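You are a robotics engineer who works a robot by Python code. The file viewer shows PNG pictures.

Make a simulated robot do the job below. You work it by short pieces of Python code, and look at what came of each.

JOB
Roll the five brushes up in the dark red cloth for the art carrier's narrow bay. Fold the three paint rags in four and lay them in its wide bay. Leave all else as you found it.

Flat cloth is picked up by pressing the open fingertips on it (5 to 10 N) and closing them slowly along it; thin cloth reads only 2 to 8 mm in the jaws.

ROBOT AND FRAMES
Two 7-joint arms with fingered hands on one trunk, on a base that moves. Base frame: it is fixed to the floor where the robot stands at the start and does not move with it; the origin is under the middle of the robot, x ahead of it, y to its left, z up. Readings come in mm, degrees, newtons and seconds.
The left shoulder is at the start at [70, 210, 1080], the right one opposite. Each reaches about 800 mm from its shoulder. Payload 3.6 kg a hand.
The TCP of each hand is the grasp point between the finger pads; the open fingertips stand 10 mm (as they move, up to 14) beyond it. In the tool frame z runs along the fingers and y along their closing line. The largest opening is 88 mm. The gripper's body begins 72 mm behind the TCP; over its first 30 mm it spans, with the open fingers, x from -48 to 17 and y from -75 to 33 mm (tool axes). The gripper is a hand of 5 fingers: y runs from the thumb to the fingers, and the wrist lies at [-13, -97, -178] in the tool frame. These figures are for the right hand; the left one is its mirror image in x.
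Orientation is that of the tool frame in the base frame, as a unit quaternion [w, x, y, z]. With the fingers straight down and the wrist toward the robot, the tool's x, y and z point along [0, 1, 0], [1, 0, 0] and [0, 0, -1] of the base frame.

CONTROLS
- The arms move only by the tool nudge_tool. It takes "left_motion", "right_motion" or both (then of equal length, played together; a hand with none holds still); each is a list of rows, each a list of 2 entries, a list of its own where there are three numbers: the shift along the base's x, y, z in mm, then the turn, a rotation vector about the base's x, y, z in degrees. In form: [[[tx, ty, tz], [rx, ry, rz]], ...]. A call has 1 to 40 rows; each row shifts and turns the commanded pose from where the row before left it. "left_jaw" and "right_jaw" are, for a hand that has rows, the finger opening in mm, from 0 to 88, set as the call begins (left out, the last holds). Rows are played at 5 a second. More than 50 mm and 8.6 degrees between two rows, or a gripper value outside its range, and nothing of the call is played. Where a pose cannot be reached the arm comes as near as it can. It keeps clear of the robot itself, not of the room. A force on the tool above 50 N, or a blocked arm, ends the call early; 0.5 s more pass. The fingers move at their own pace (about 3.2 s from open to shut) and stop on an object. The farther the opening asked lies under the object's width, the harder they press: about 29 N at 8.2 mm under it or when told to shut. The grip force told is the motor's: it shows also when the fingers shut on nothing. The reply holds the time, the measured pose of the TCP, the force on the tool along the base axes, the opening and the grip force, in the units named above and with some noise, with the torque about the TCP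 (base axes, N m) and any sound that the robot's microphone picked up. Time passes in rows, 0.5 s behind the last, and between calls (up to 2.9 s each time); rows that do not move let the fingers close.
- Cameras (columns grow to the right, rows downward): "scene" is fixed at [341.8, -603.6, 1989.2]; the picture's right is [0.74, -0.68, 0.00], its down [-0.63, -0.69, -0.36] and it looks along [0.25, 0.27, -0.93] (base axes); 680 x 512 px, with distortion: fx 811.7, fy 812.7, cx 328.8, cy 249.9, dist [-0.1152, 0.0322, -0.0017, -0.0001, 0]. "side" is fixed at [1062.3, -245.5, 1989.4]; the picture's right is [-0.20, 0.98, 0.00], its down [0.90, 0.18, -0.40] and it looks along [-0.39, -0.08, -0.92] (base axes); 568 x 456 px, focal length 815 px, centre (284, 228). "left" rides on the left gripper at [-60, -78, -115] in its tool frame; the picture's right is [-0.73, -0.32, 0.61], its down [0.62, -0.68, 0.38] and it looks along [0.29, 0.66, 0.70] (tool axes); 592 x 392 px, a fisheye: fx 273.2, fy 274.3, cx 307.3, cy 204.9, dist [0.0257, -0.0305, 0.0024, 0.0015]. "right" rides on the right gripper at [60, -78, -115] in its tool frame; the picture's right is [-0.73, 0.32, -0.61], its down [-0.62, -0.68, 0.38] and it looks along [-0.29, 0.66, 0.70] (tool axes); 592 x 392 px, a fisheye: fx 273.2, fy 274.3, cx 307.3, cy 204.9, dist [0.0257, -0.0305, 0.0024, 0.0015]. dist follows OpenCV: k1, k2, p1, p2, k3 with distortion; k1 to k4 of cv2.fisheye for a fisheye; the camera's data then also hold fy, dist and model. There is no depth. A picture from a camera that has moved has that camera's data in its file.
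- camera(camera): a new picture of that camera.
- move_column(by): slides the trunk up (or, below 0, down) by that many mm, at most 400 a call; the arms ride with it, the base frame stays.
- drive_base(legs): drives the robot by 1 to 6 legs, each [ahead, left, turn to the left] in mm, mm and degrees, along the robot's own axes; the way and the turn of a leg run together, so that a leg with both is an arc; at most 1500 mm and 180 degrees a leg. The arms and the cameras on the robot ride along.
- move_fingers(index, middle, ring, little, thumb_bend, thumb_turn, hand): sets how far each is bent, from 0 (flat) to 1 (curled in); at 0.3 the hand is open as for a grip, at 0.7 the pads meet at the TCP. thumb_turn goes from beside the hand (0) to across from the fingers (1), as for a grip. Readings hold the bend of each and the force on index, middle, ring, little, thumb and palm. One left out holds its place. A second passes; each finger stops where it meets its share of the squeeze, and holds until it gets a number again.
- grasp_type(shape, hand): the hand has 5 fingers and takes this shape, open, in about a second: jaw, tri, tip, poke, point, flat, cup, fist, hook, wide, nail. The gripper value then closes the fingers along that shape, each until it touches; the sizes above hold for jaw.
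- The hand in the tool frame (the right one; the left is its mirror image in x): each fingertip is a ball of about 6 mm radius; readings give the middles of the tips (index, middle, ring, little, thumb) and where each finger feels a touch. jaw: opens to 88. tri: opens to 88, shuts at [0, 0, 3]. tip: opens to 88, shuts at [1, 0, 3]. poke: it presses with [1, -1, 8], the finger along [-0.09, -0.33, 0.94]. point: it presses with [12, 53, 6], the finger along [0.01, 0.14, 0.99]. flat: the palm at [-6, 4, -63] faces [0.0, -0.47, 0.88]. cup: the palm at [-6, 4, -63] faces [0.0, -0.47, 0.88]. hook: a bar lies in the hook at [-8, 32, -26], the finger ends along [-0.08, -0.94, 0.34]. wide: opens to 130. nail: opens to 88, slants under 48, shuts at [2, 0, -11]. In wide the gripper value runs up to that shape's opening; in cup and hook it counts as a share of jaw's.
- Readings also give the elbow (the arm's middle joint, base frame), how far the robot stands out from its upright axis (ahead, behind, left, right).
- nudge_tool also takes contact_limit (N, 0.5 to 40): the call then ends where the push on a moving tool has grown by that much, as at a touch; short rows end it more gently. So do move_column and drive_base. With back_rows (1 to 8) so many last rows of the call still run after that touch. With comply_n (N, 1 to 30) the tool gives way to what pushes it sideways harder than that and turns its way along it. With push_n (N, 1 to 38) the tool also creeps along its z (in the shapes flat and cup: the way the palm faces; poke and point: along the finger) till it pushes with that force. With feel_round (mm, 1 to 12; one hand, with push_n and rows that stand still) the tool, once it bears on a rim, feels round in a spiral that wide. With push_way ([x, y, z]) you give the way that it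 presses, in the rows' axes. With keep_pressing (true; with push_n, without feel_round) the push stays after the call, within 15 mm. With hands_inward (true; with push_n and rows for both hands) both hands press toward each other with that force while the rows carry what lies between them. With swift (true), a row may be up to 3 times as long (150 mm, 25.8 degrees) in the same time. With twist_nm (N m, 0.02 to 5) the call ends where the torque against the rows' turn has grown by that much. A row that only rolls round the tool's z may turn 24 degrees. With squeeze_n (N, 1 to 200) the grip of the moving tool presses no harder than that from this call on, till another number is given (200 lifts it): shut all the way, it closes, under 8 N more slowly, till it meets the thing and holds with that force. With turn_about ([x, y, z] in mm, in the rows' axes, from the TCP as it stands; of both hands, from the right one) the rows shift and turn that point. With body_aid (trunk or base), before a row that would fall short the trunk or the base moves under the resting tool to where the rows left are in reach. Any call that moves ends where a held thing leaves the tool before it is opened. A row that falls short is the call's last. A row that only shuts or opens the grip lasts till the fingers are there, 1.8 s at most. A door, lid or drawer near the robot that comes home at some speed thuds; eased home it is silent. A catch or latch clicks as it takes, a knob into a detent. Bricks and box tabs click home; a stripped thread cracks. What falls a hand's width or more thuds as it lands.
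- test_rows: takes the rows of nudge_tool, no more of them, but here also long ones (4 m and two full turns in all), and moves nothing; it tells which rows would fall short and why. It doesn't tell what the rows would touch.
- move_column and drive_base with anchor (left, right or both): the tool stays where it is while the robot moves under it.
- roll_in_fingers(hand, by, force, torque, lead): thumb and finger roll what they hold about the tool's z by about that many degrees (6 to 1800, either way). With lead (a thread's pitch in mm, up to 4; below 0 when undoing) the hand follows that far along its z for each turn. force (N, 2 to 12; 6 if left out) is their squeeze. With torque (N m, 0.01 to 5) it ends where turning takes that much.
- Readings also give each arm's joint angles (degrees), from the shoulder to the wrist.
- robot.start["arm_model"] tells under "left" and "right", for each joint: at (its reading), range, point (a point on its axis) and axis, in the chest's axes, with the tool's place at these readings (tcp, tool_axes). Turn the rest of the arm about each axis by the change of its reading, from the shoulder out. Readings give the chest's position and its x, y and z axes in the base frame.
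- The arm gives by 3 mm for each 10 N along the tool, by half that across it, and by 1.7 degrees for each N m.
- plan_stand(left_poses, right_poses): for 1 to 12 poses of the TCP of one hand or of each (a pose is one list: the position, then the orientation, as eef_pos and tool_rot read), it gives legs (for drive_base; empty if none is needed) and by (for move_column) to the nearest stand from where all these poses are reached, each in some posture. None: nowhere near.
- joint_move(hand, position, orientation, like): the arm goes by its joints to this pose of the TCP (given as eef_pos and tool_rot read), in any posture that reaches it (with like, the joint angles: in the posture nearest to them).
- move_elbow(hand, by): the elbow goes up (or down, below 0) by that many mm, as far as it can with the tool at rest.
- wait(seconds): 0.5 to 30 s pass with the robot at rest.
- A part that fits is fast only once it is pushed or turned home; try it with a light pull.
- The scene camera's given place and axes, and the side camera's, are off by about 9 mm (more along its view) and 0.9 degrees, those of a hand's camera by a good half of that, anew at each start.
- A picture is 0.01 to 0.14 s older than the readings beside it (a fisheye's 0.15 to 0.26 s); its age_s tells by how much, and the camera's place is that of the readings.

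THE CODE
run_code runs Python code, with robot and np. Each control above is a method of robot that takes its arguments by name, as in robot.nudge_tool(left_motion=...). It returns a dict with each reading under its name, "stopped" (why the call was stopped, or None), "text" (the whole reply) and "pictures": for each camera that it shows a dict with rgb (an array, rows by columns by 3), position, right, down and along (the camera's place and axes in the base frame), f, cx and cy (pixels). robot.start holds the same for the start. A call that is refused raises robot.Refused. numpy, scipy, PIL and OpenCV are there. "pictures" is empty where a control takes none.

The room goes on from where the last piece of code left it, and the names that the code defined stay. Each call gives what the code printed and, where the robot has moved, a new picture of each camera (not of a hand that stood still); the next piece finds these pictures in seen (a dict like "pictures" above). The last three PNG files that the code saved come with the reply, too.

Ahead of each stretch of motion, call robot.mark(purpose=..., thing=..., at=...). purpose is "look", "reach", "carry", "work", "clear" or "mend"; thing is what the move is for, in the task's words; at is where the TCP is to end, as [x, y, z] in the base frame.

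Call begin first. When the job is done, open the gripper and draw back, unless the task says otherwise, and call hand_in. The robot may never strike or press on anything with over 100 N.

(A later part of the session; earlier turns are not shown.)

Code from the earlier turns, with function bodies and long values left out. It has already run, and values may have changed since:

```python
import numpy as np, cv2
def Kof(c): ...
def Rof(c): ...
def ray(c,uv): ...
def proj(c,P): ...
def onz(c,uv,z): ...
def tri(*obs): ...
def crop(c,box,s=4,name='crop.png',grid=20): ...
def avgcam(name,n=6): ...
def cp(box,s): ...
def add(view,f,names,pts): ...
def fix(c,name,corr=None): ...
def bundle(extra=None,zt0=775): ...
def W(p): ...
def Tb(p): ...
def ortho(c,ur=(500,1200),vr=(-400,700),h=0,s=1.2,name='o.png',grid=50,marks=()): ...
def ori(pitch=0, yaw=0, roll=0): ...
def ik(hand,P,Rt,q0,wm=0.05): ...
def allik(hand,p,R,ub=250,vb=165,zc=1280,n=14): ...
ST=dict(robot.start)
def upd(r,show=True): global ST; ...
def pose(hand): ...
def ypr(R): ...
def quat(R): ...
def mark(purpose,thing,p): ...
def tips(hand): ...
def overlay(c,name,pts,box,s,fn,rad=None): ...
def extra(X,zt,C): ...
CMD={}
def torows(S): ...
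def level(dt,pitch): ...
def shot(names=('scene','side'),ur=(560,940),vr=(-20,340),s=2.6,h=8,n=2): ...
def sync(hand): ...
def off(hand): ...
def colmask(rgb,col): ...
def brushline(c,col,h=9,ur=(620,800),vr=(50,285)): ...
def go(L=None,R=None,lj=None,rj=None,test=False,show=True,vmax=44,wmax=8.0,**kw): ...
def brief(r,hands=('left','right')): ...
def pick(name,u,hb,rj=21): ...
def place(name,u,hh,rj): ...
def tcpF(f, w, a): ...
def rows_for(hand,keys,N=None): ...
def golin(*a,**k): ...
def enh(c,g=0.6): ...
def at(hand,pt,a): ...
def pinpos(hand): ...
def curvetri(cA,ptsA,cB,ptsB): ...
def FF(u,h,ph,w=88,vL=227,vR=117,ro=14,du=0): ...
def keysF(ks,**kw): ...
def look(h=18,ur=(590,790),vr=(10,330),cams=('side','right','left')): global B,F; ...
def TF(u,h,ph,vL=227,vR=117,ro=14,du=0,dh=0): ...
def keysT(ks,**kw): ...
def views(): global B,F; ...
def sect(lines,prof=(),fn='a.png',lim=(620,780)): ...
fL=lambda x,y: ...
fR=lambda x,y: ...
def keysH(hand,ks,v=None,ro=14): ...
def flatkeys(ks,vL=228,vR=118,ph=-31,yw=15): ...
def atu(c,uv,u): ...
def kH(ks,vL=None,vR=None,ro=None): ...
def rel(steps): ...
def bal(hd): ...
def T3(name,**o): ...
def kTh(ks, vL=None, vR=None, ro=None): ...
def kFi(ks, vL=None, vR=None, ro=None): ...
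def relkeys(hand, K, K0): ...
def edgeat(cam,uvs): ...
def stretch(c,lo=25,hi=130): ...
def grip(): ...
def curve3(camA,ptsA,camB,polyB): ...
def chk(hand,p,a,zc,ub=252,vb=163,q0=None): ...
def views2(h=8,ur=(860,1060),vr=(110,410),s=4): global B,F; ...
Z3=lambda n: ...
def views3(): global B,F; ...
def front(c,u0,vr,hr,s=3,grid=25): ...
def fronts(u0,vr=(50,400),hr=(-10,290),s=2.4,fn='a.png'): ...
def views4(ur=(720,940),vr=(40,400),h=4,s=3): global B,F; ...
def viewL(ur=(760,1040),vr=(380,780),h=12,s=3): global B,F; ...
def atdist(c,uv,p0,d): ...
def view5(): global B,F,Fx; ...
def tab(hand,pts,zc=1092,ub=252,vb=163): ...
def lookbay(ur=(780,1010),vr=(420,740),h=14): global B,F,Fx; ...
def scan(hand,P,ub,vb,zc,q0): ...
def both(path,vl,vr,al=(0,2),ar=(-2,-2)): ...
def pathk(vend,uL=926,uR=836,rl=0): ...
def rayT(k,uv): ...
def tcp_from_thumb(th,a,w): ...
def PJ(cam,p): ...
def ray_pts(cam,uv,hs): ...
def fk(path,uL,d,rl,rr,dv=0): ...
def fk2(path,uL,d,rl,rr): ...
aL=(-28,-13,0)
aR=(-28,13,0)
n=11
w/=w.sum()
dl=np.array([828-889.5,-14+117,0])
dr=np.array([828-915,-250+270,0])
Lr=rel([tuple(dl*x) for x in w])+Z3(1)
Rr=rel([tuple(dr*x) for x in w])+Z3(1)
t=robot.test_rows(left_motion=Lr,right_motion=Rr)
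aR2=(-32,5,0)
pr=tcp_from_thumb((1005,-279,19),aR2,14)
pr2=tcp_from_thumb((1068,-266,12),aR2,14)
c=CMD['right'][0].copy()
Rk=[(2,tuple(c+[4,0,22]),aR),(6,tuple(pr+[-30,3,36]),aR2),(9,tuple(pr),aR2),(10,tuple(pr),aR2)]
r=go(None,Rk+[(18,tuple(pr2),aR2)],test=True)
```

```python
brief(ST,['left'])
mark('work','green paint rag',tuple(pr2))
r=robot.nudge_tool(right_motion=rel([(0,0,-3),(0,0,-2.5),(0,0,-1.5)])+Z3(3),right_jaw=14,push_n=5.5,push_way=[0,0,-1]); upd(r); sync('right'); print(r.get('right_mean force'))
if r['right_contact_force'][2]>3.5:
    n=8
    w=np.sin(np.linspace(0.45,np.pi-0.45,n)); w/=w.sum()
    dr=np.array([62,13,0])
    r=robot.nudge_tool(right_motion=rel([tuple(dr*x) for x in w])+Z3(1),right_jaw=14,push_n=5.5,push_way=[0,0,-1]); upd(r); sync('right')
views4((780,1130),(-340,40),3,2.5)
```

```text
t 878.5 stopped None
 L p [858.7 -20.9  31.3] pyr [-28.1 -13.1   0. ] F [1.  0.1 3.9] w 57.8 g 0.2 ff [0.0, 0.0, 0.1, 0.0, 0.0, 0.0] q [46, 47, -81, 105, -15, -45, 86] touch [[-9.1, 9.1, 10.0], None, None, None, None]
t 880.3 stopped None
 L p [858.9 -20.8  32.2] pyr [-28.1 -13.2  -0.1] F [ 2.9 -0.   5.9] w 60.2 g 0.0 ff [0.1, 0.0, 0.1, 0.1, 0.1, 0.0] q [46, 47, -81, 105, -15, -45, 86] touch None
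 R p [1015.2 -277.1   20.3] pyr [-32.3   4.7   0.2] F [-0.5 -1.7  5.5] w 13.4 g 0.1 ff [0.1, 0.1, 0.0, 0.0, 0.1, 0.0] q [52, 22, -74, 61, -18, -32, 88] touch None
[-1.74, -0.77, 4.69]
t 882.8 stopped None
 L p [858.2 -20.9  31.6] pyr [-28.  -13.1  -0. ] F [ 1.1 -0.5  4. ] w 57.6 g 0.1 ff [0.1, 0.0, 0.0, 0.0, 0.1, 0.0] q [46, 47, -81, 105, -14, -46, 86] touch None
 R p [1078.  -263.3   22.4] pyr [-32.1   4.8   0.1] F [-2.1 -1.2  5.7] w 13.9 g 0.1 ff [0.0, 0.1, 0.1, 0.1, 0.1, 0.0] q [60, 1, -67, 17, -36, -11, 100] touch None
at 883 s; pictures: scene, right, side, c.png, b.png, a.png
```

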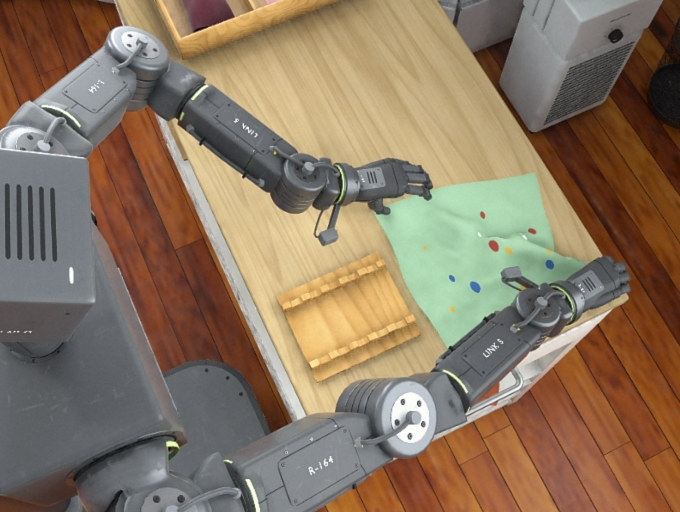

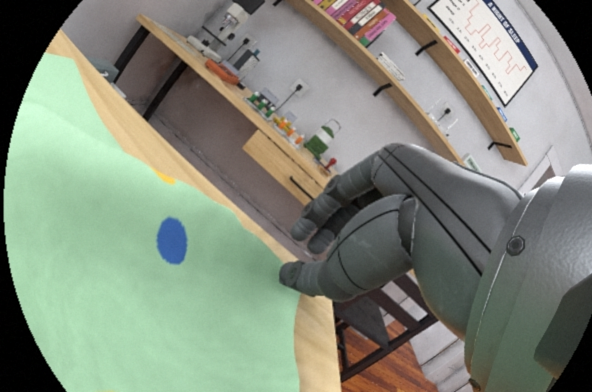

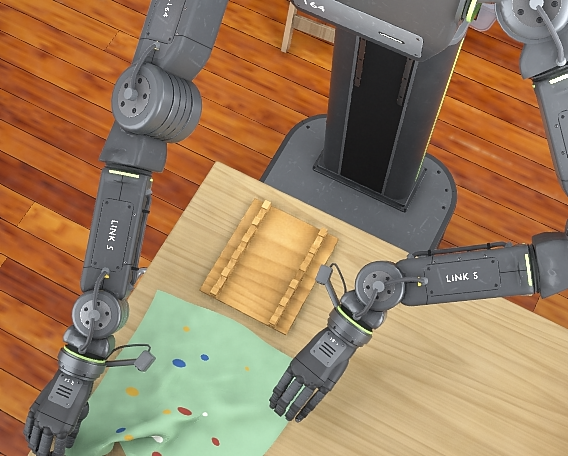

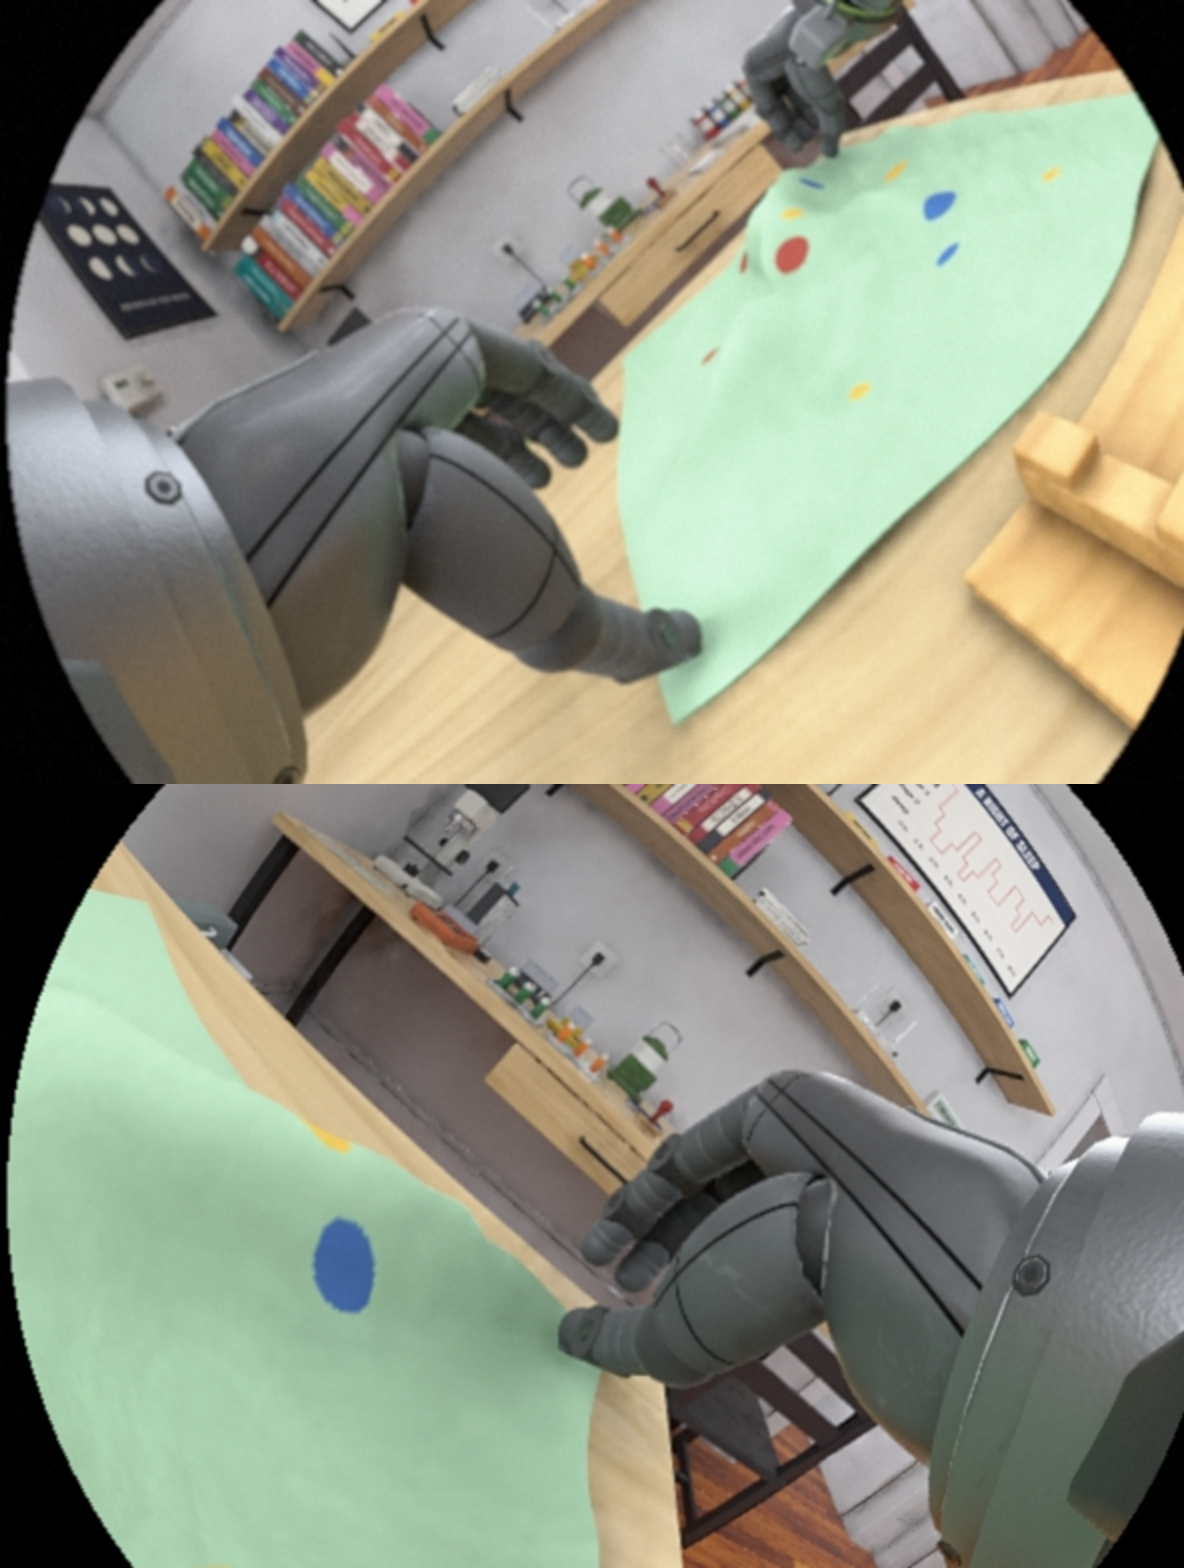

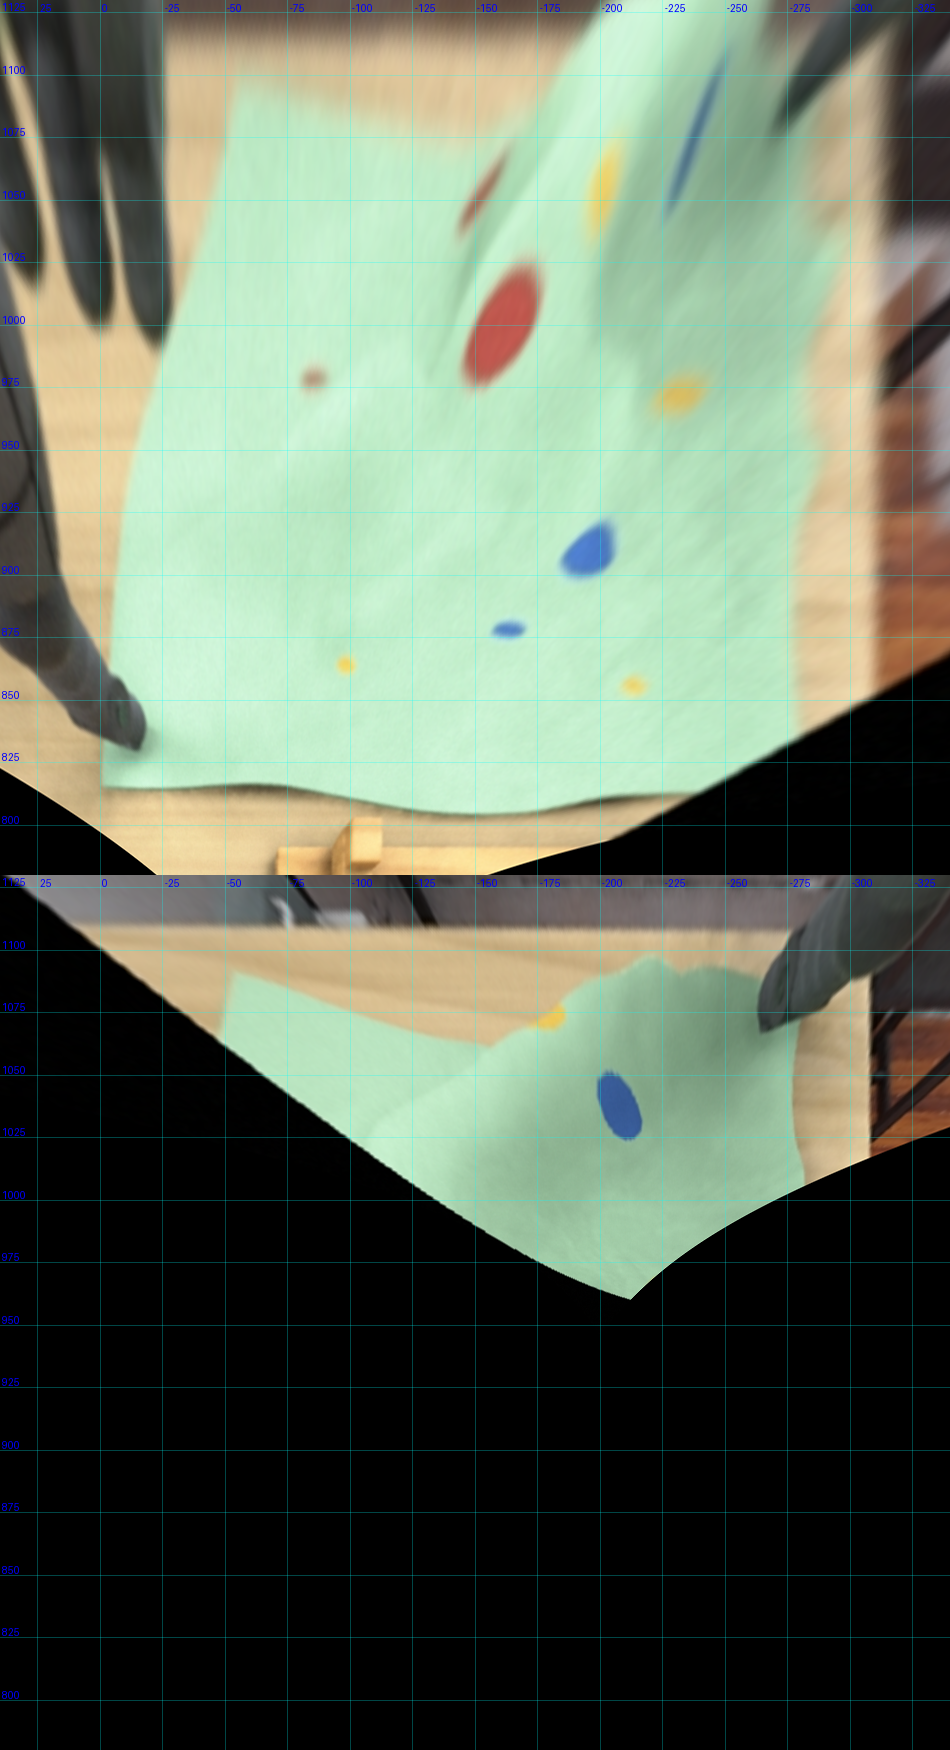

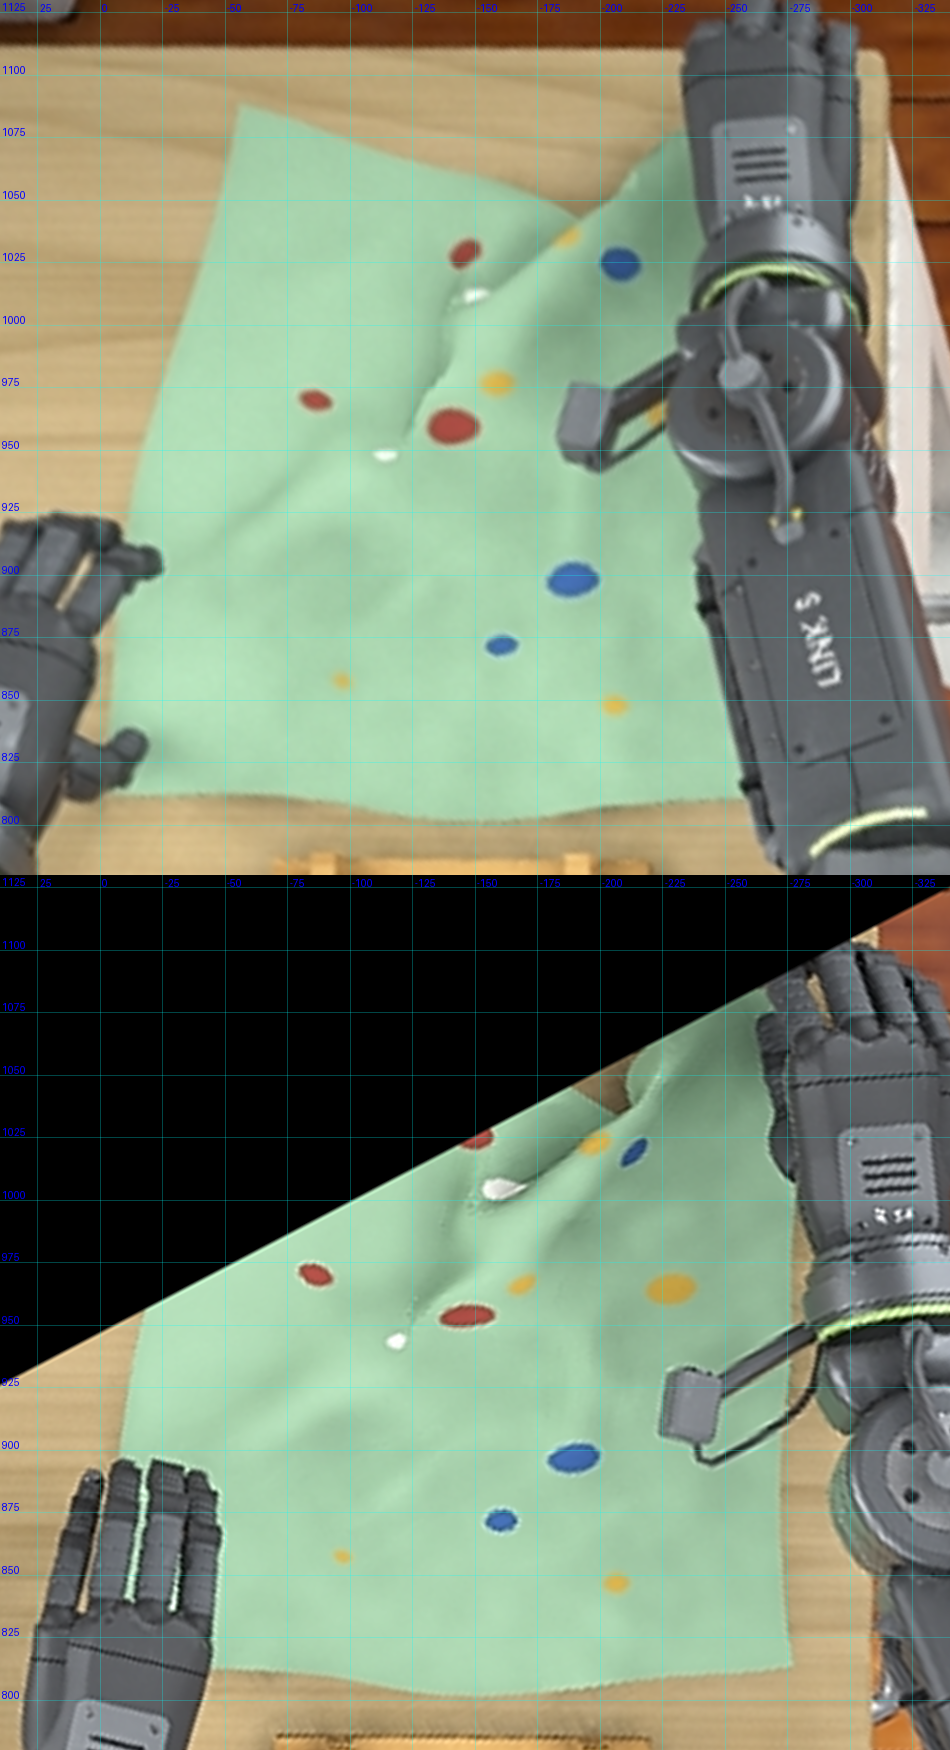

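```python
cl=CMD['left'][0].copy(); cr=CMD['right'][0].copy()
mark('reach','green paint rag',(943,-41,45))
Lk=[(2,tuple(cl+[2,0,18]),aL),(6,(915,-34,58),(-13,-14,0)),(9,(941,-40,48),(-1.2,-14,0)),(10,(941,-40,48),(-1.2,-14,0))]
Rk=[(2,tuple(cr+[-10,0,20]),aR2),(6,(995,-256,60),(-15,2,0)),(9,(947,-252,48),(-1,0,0)),(10,(947,-252,48),(-1,0,0))]
r=go(Lk+[(13,(943,-41,15),(-1.2,-14,0)),(20,(943,-35,165),(0,-3,0))],Rk+[(13,(947,-252,15),(-1,0,0)),(20,(943,-255,165),(0,0,0))],test=True)
if 'every row' in r['text']:
    go(Lk,Rk,lj=56,rj=56)
    views4((780,1130),(-340,40),3,2.5)
```

```text
20 every row is in reach
left fingertips at the last pose, as now bent (base frame): [[922.0, -331.0, 958.0], [927.0, -318.0, 958.0], [932.0, -305.0, 962.0], [936.0, -294.0, 973.0], [856.0, -301.0, 959.0]]
right fingertips at the last pose, as now bent (base frame): [[837.0, -524.0, 959.0], [833.0, -538.0, 959.0], [829.0, -551.0, 962.0], [827.0, -563.0, 972.0], [810.0, -521.0, 959.0]]
t 885.6 stopped None
 L p [941.3 -39.4  48.7] pyr [ -1.1 -14.3   0.2] F [-0.1  0.4  0.7] w 58.8 g 0.1 ff [0.0, 0.1, 0.0, 0.0, 0.1, 0.1] q [72, 30, -92, 76, 49, -46, 48] touch None
 R p [ 946.6 -253.3   48.9] pyr [-1.   0.2 -0.2] F [ 1.3 -0.8 -0.2] w 55.2 g 0.0 ff [0.0, 0.1, 0.0, 0.1, 0.0, 0.0] q [62, 24, -74, 75, 33, -62, 57] touch None
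at 886 s; pictures: scene, right, left, side, c.png, b.png, a.png
```

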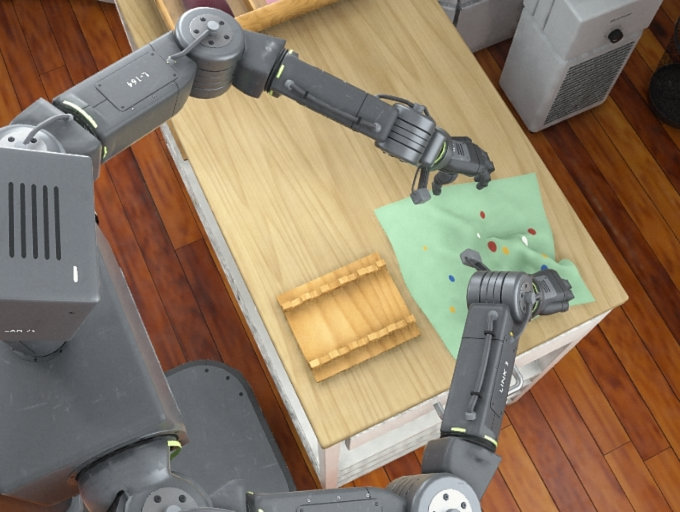

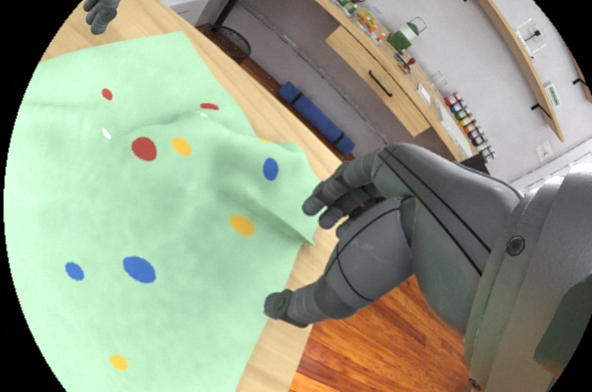

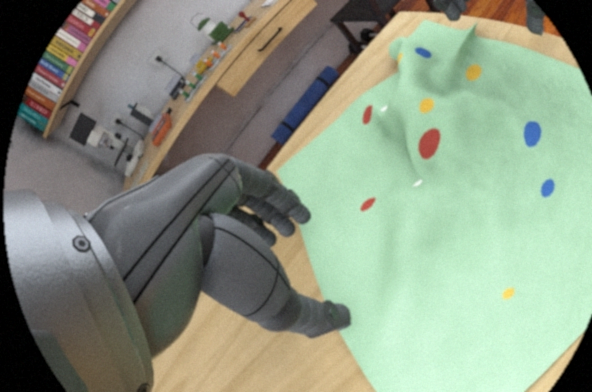

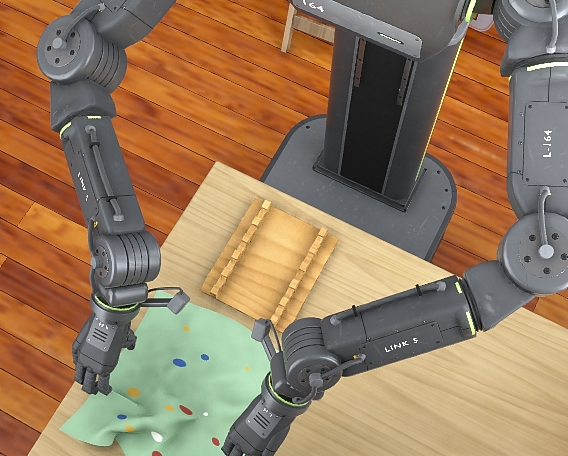

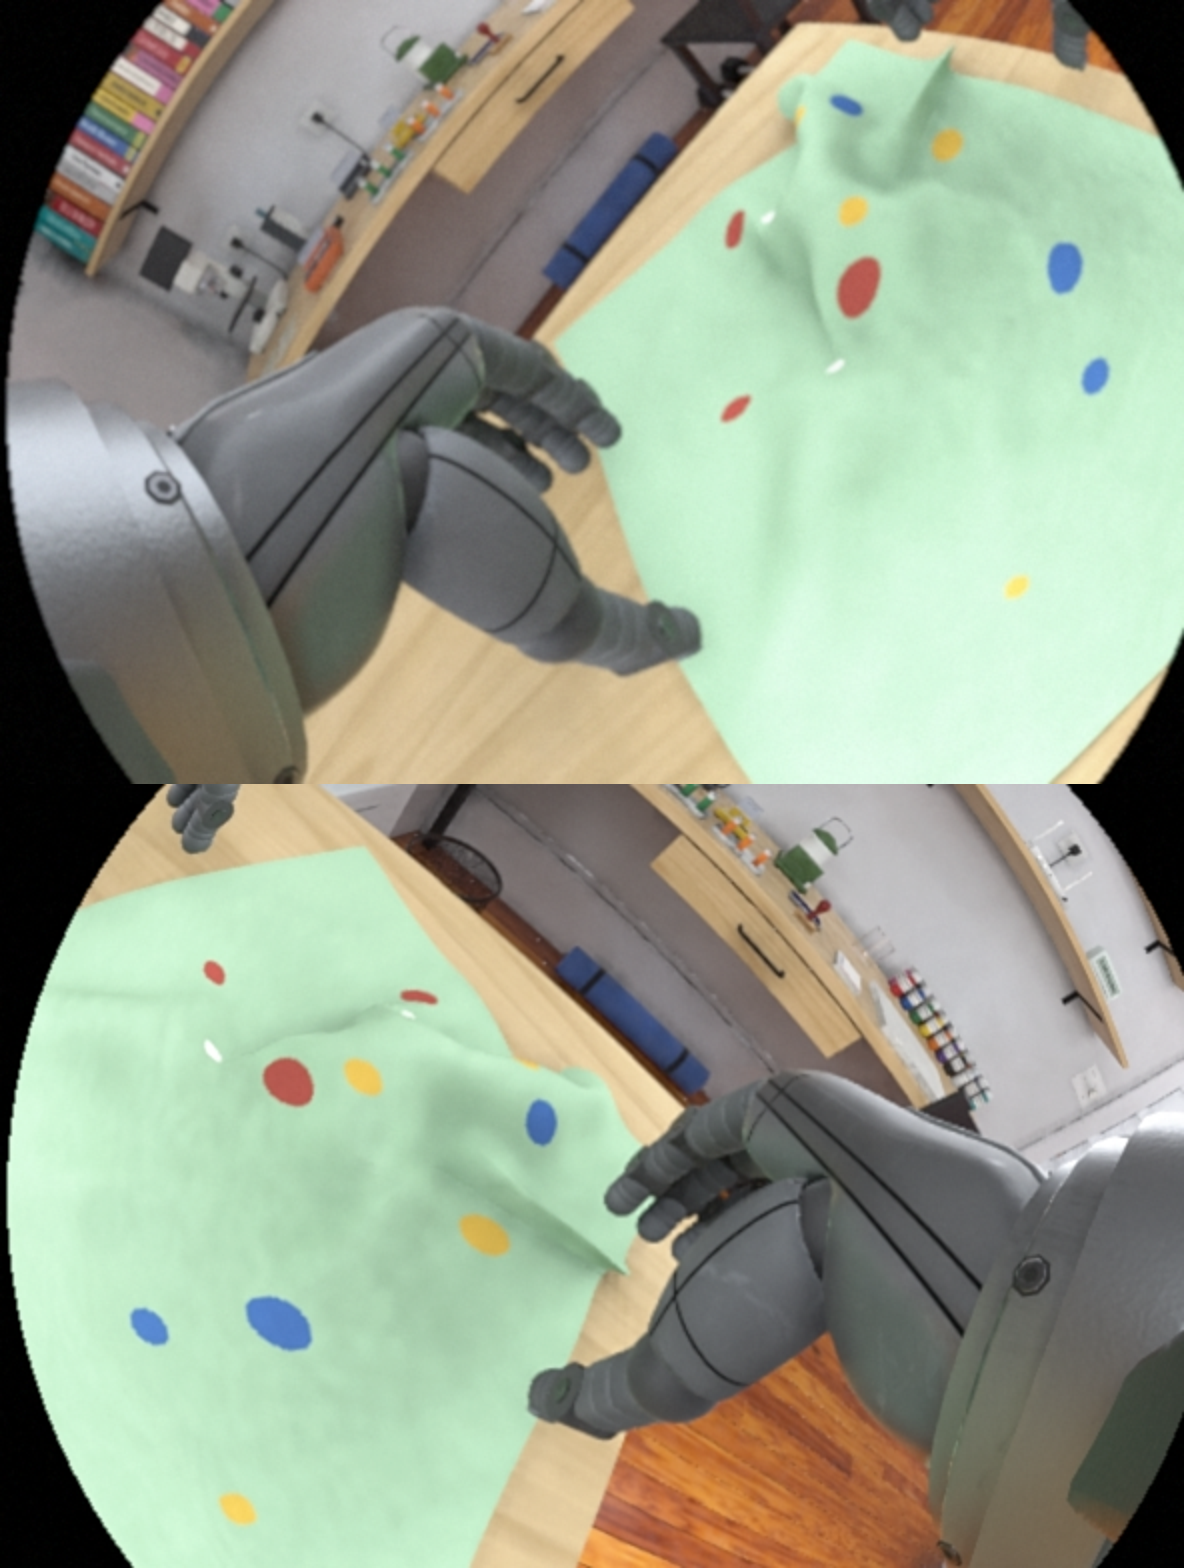

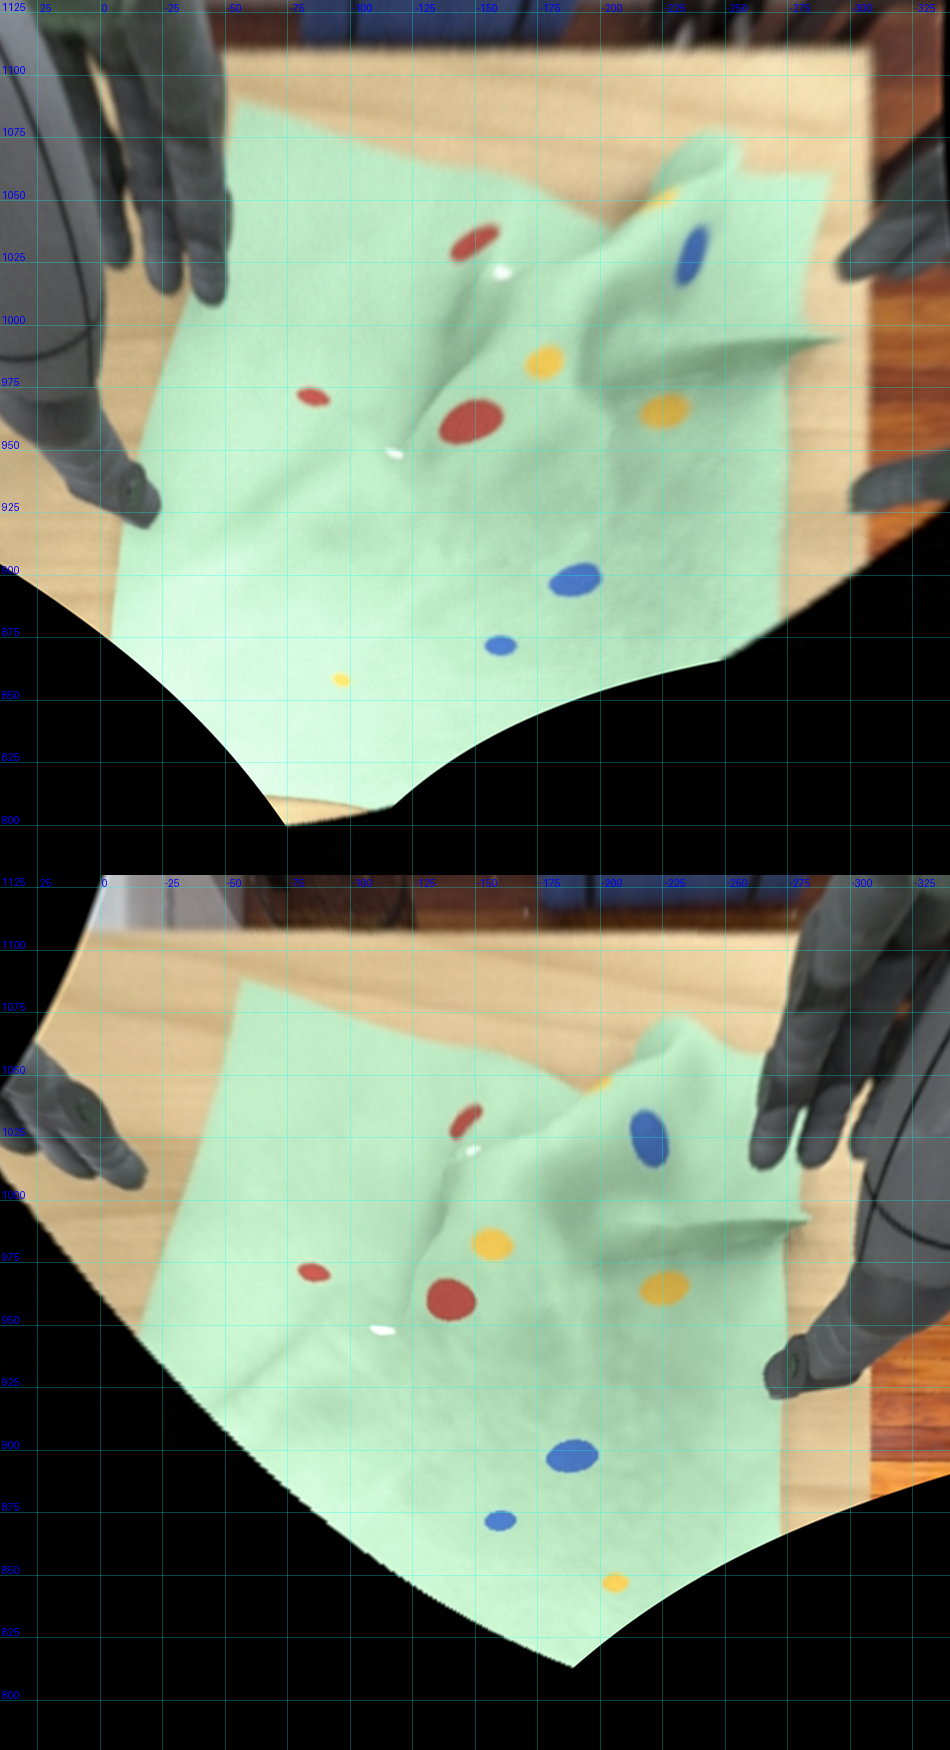

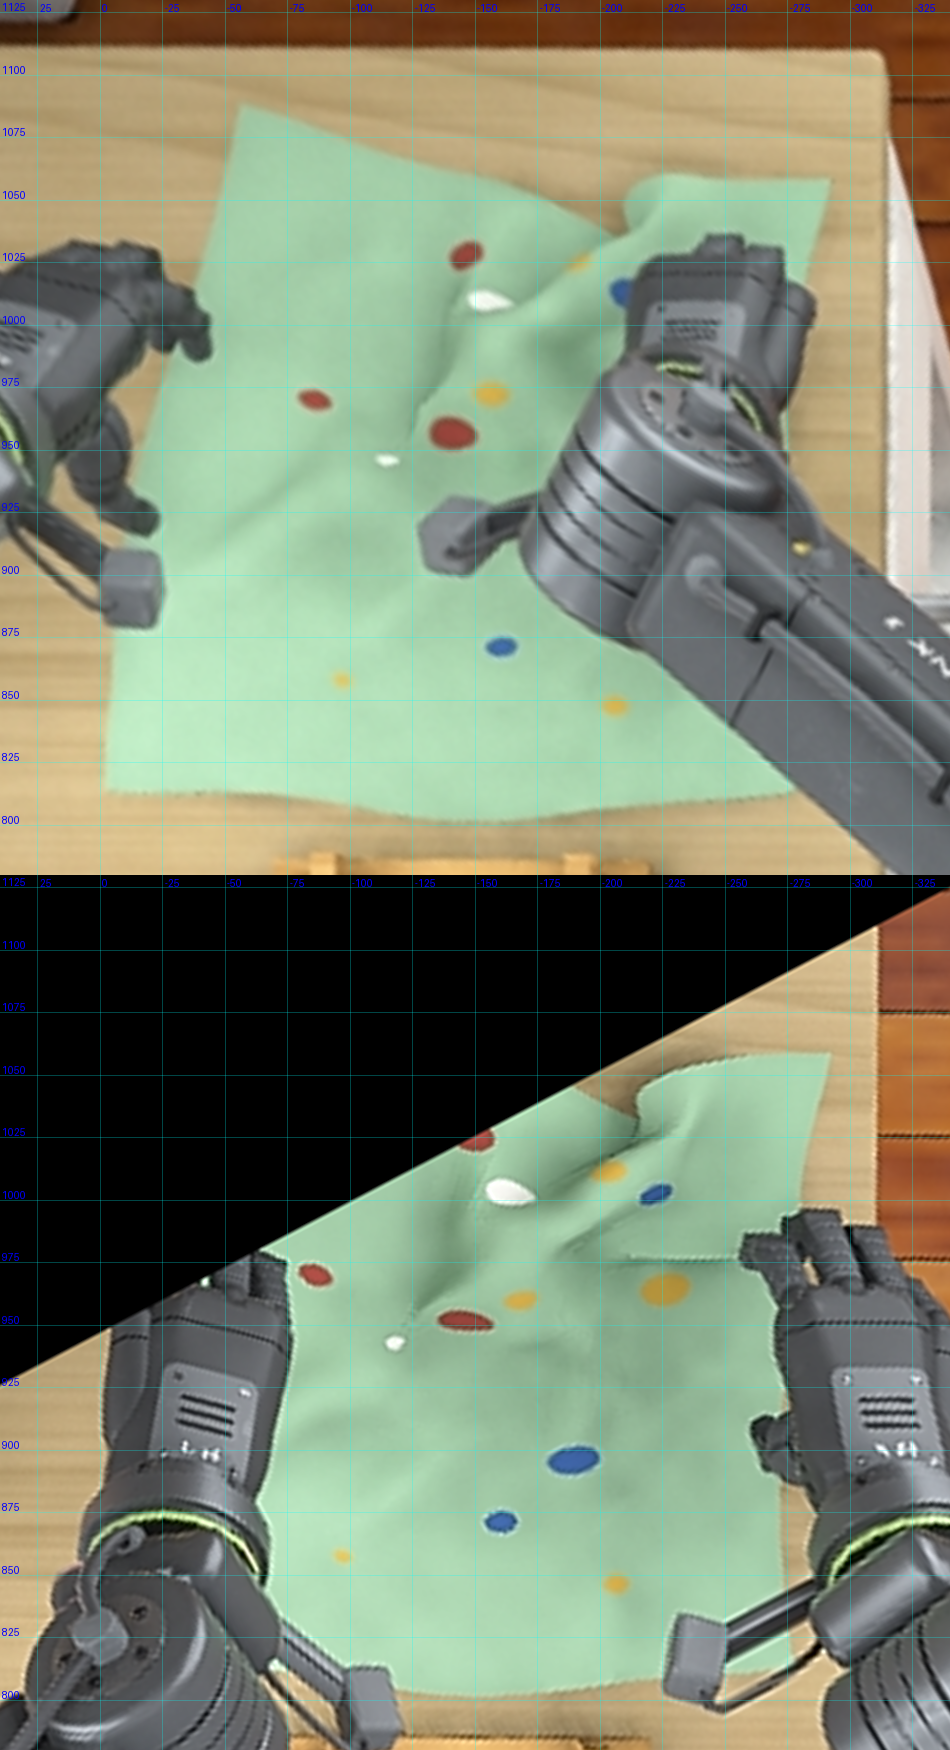

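```python
aL2=(-30,-8,0); aR2=(-32,5,0)
pl=tcp_from_thumb((1047,-67,19),aL2,14); pl2=tcp_from_thumb((1058,-24,12),aL2,14)
pr=tcp_from_thumb((1040,-274,19),aR2,14); pr2=tcp_from_thumb((1067,-264,12),aR2,14)
Lk=[(4,tuple(pl+[-40,8,32]),(-20,-10,0)),(8,tuple(pl),aL2),(9,tuple(pl),aL2)]
Rk=[(4,tuple(pr+[-36,6,40]),(-20,3,0)),(8,tuple(pr),aR2),(9,tuple(pr),aR2)]
r=go(Lk+[(15,tuple(pl2),aL2)],Rk+[(15,tuple(pr2),aR2)],test=True)
if 'every row' in r['text']:
    mark('reach','green paint rag',tuple(pl))
    go(Lk,Rk,lj=14,rj=14); print(tips('left')[-1],tips('right')[-1])
    mark('work','green paint rag',tuple(pl2))
    rows=rel([(0,0,-3),(0,0,-2.5),(0,0,-1.5)])+Z3(3)
    r=robot.nudge_tool(left_motion=rows,right_motion=rows,left_jaw=14,right_jaw=14,push_n=5.5,push_way=[0,0,-1]); upd(r); sync('left'); sync('right')
    views4((780,1130),(-340,40),3,2.5)
```

```text
15 every row is in reach
left fingertips at the last pose, as now bent (base frame): [[1038.0, -360.0, 833.0], [1044.0, -347.0, 833.0], [1049.0, -334.0, 835.0], [1051.0, -321.0, 846.0], [987.0, -330.0, 798.0]]
right fingertips at the last pose, as now bent (base frame): [[980.0, -575.0, 834.0], [977.0, -588.0, 834.0], [973.0, -602.0, 836.0], [966.0, -612.0, 846.0], [921.0, -567.0, 799.0]]
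t 889.1 stopped None
 L p [1057.3  -68.5   29.3] pyr [-30.1  -8.4   0.4] F [1.8 0.7 0.4] w 12.5 g 0.0 ff [0.0, 0.0, 0.0, 0.1, 0.0, 0.1] q [58, 10, -74, 40, -9, -21, 78] touch None
 R p [1050.  -274.8   29.6] pyr [-32.1   5.    0.1] F [-0.8 -1.3  0.6] w 13.7 g 0.1 ff [0.0, 0.0, 0.0, 0.0, 0.1, 0.0] q [53, 15, -65, 49, -16, -25, 78] touch None
[1047.3  -66.4   19.1] [1038.9 -276.3   21.9]
t 891.0 stopped None
 L p [1057.4  -68.5   20.5] pyr [-30.1  -8.4   0.4] F [ 1.3 -0.1  3.3] w 15.4 g 0.1 ff [0.0, 0.0, 0.1, 0.0, 0.0, 0.0] q [58, 8, -72, 36, -13, -18, 80] touch None
 R p [1049.4 -274.5   19.2] pyr [-32.1   5.    0.3] F [-0.4 -1.4  7.1] w 13.9 g 0.0 ff [0.0, 0.0, 0.0, 0.0, 0.1, 0.1] q [52, 14, -63, 45, -20, -22, 80] touch None
at 891 s; pictures: scene, right, left, side, c.png, b.png, a.png
```

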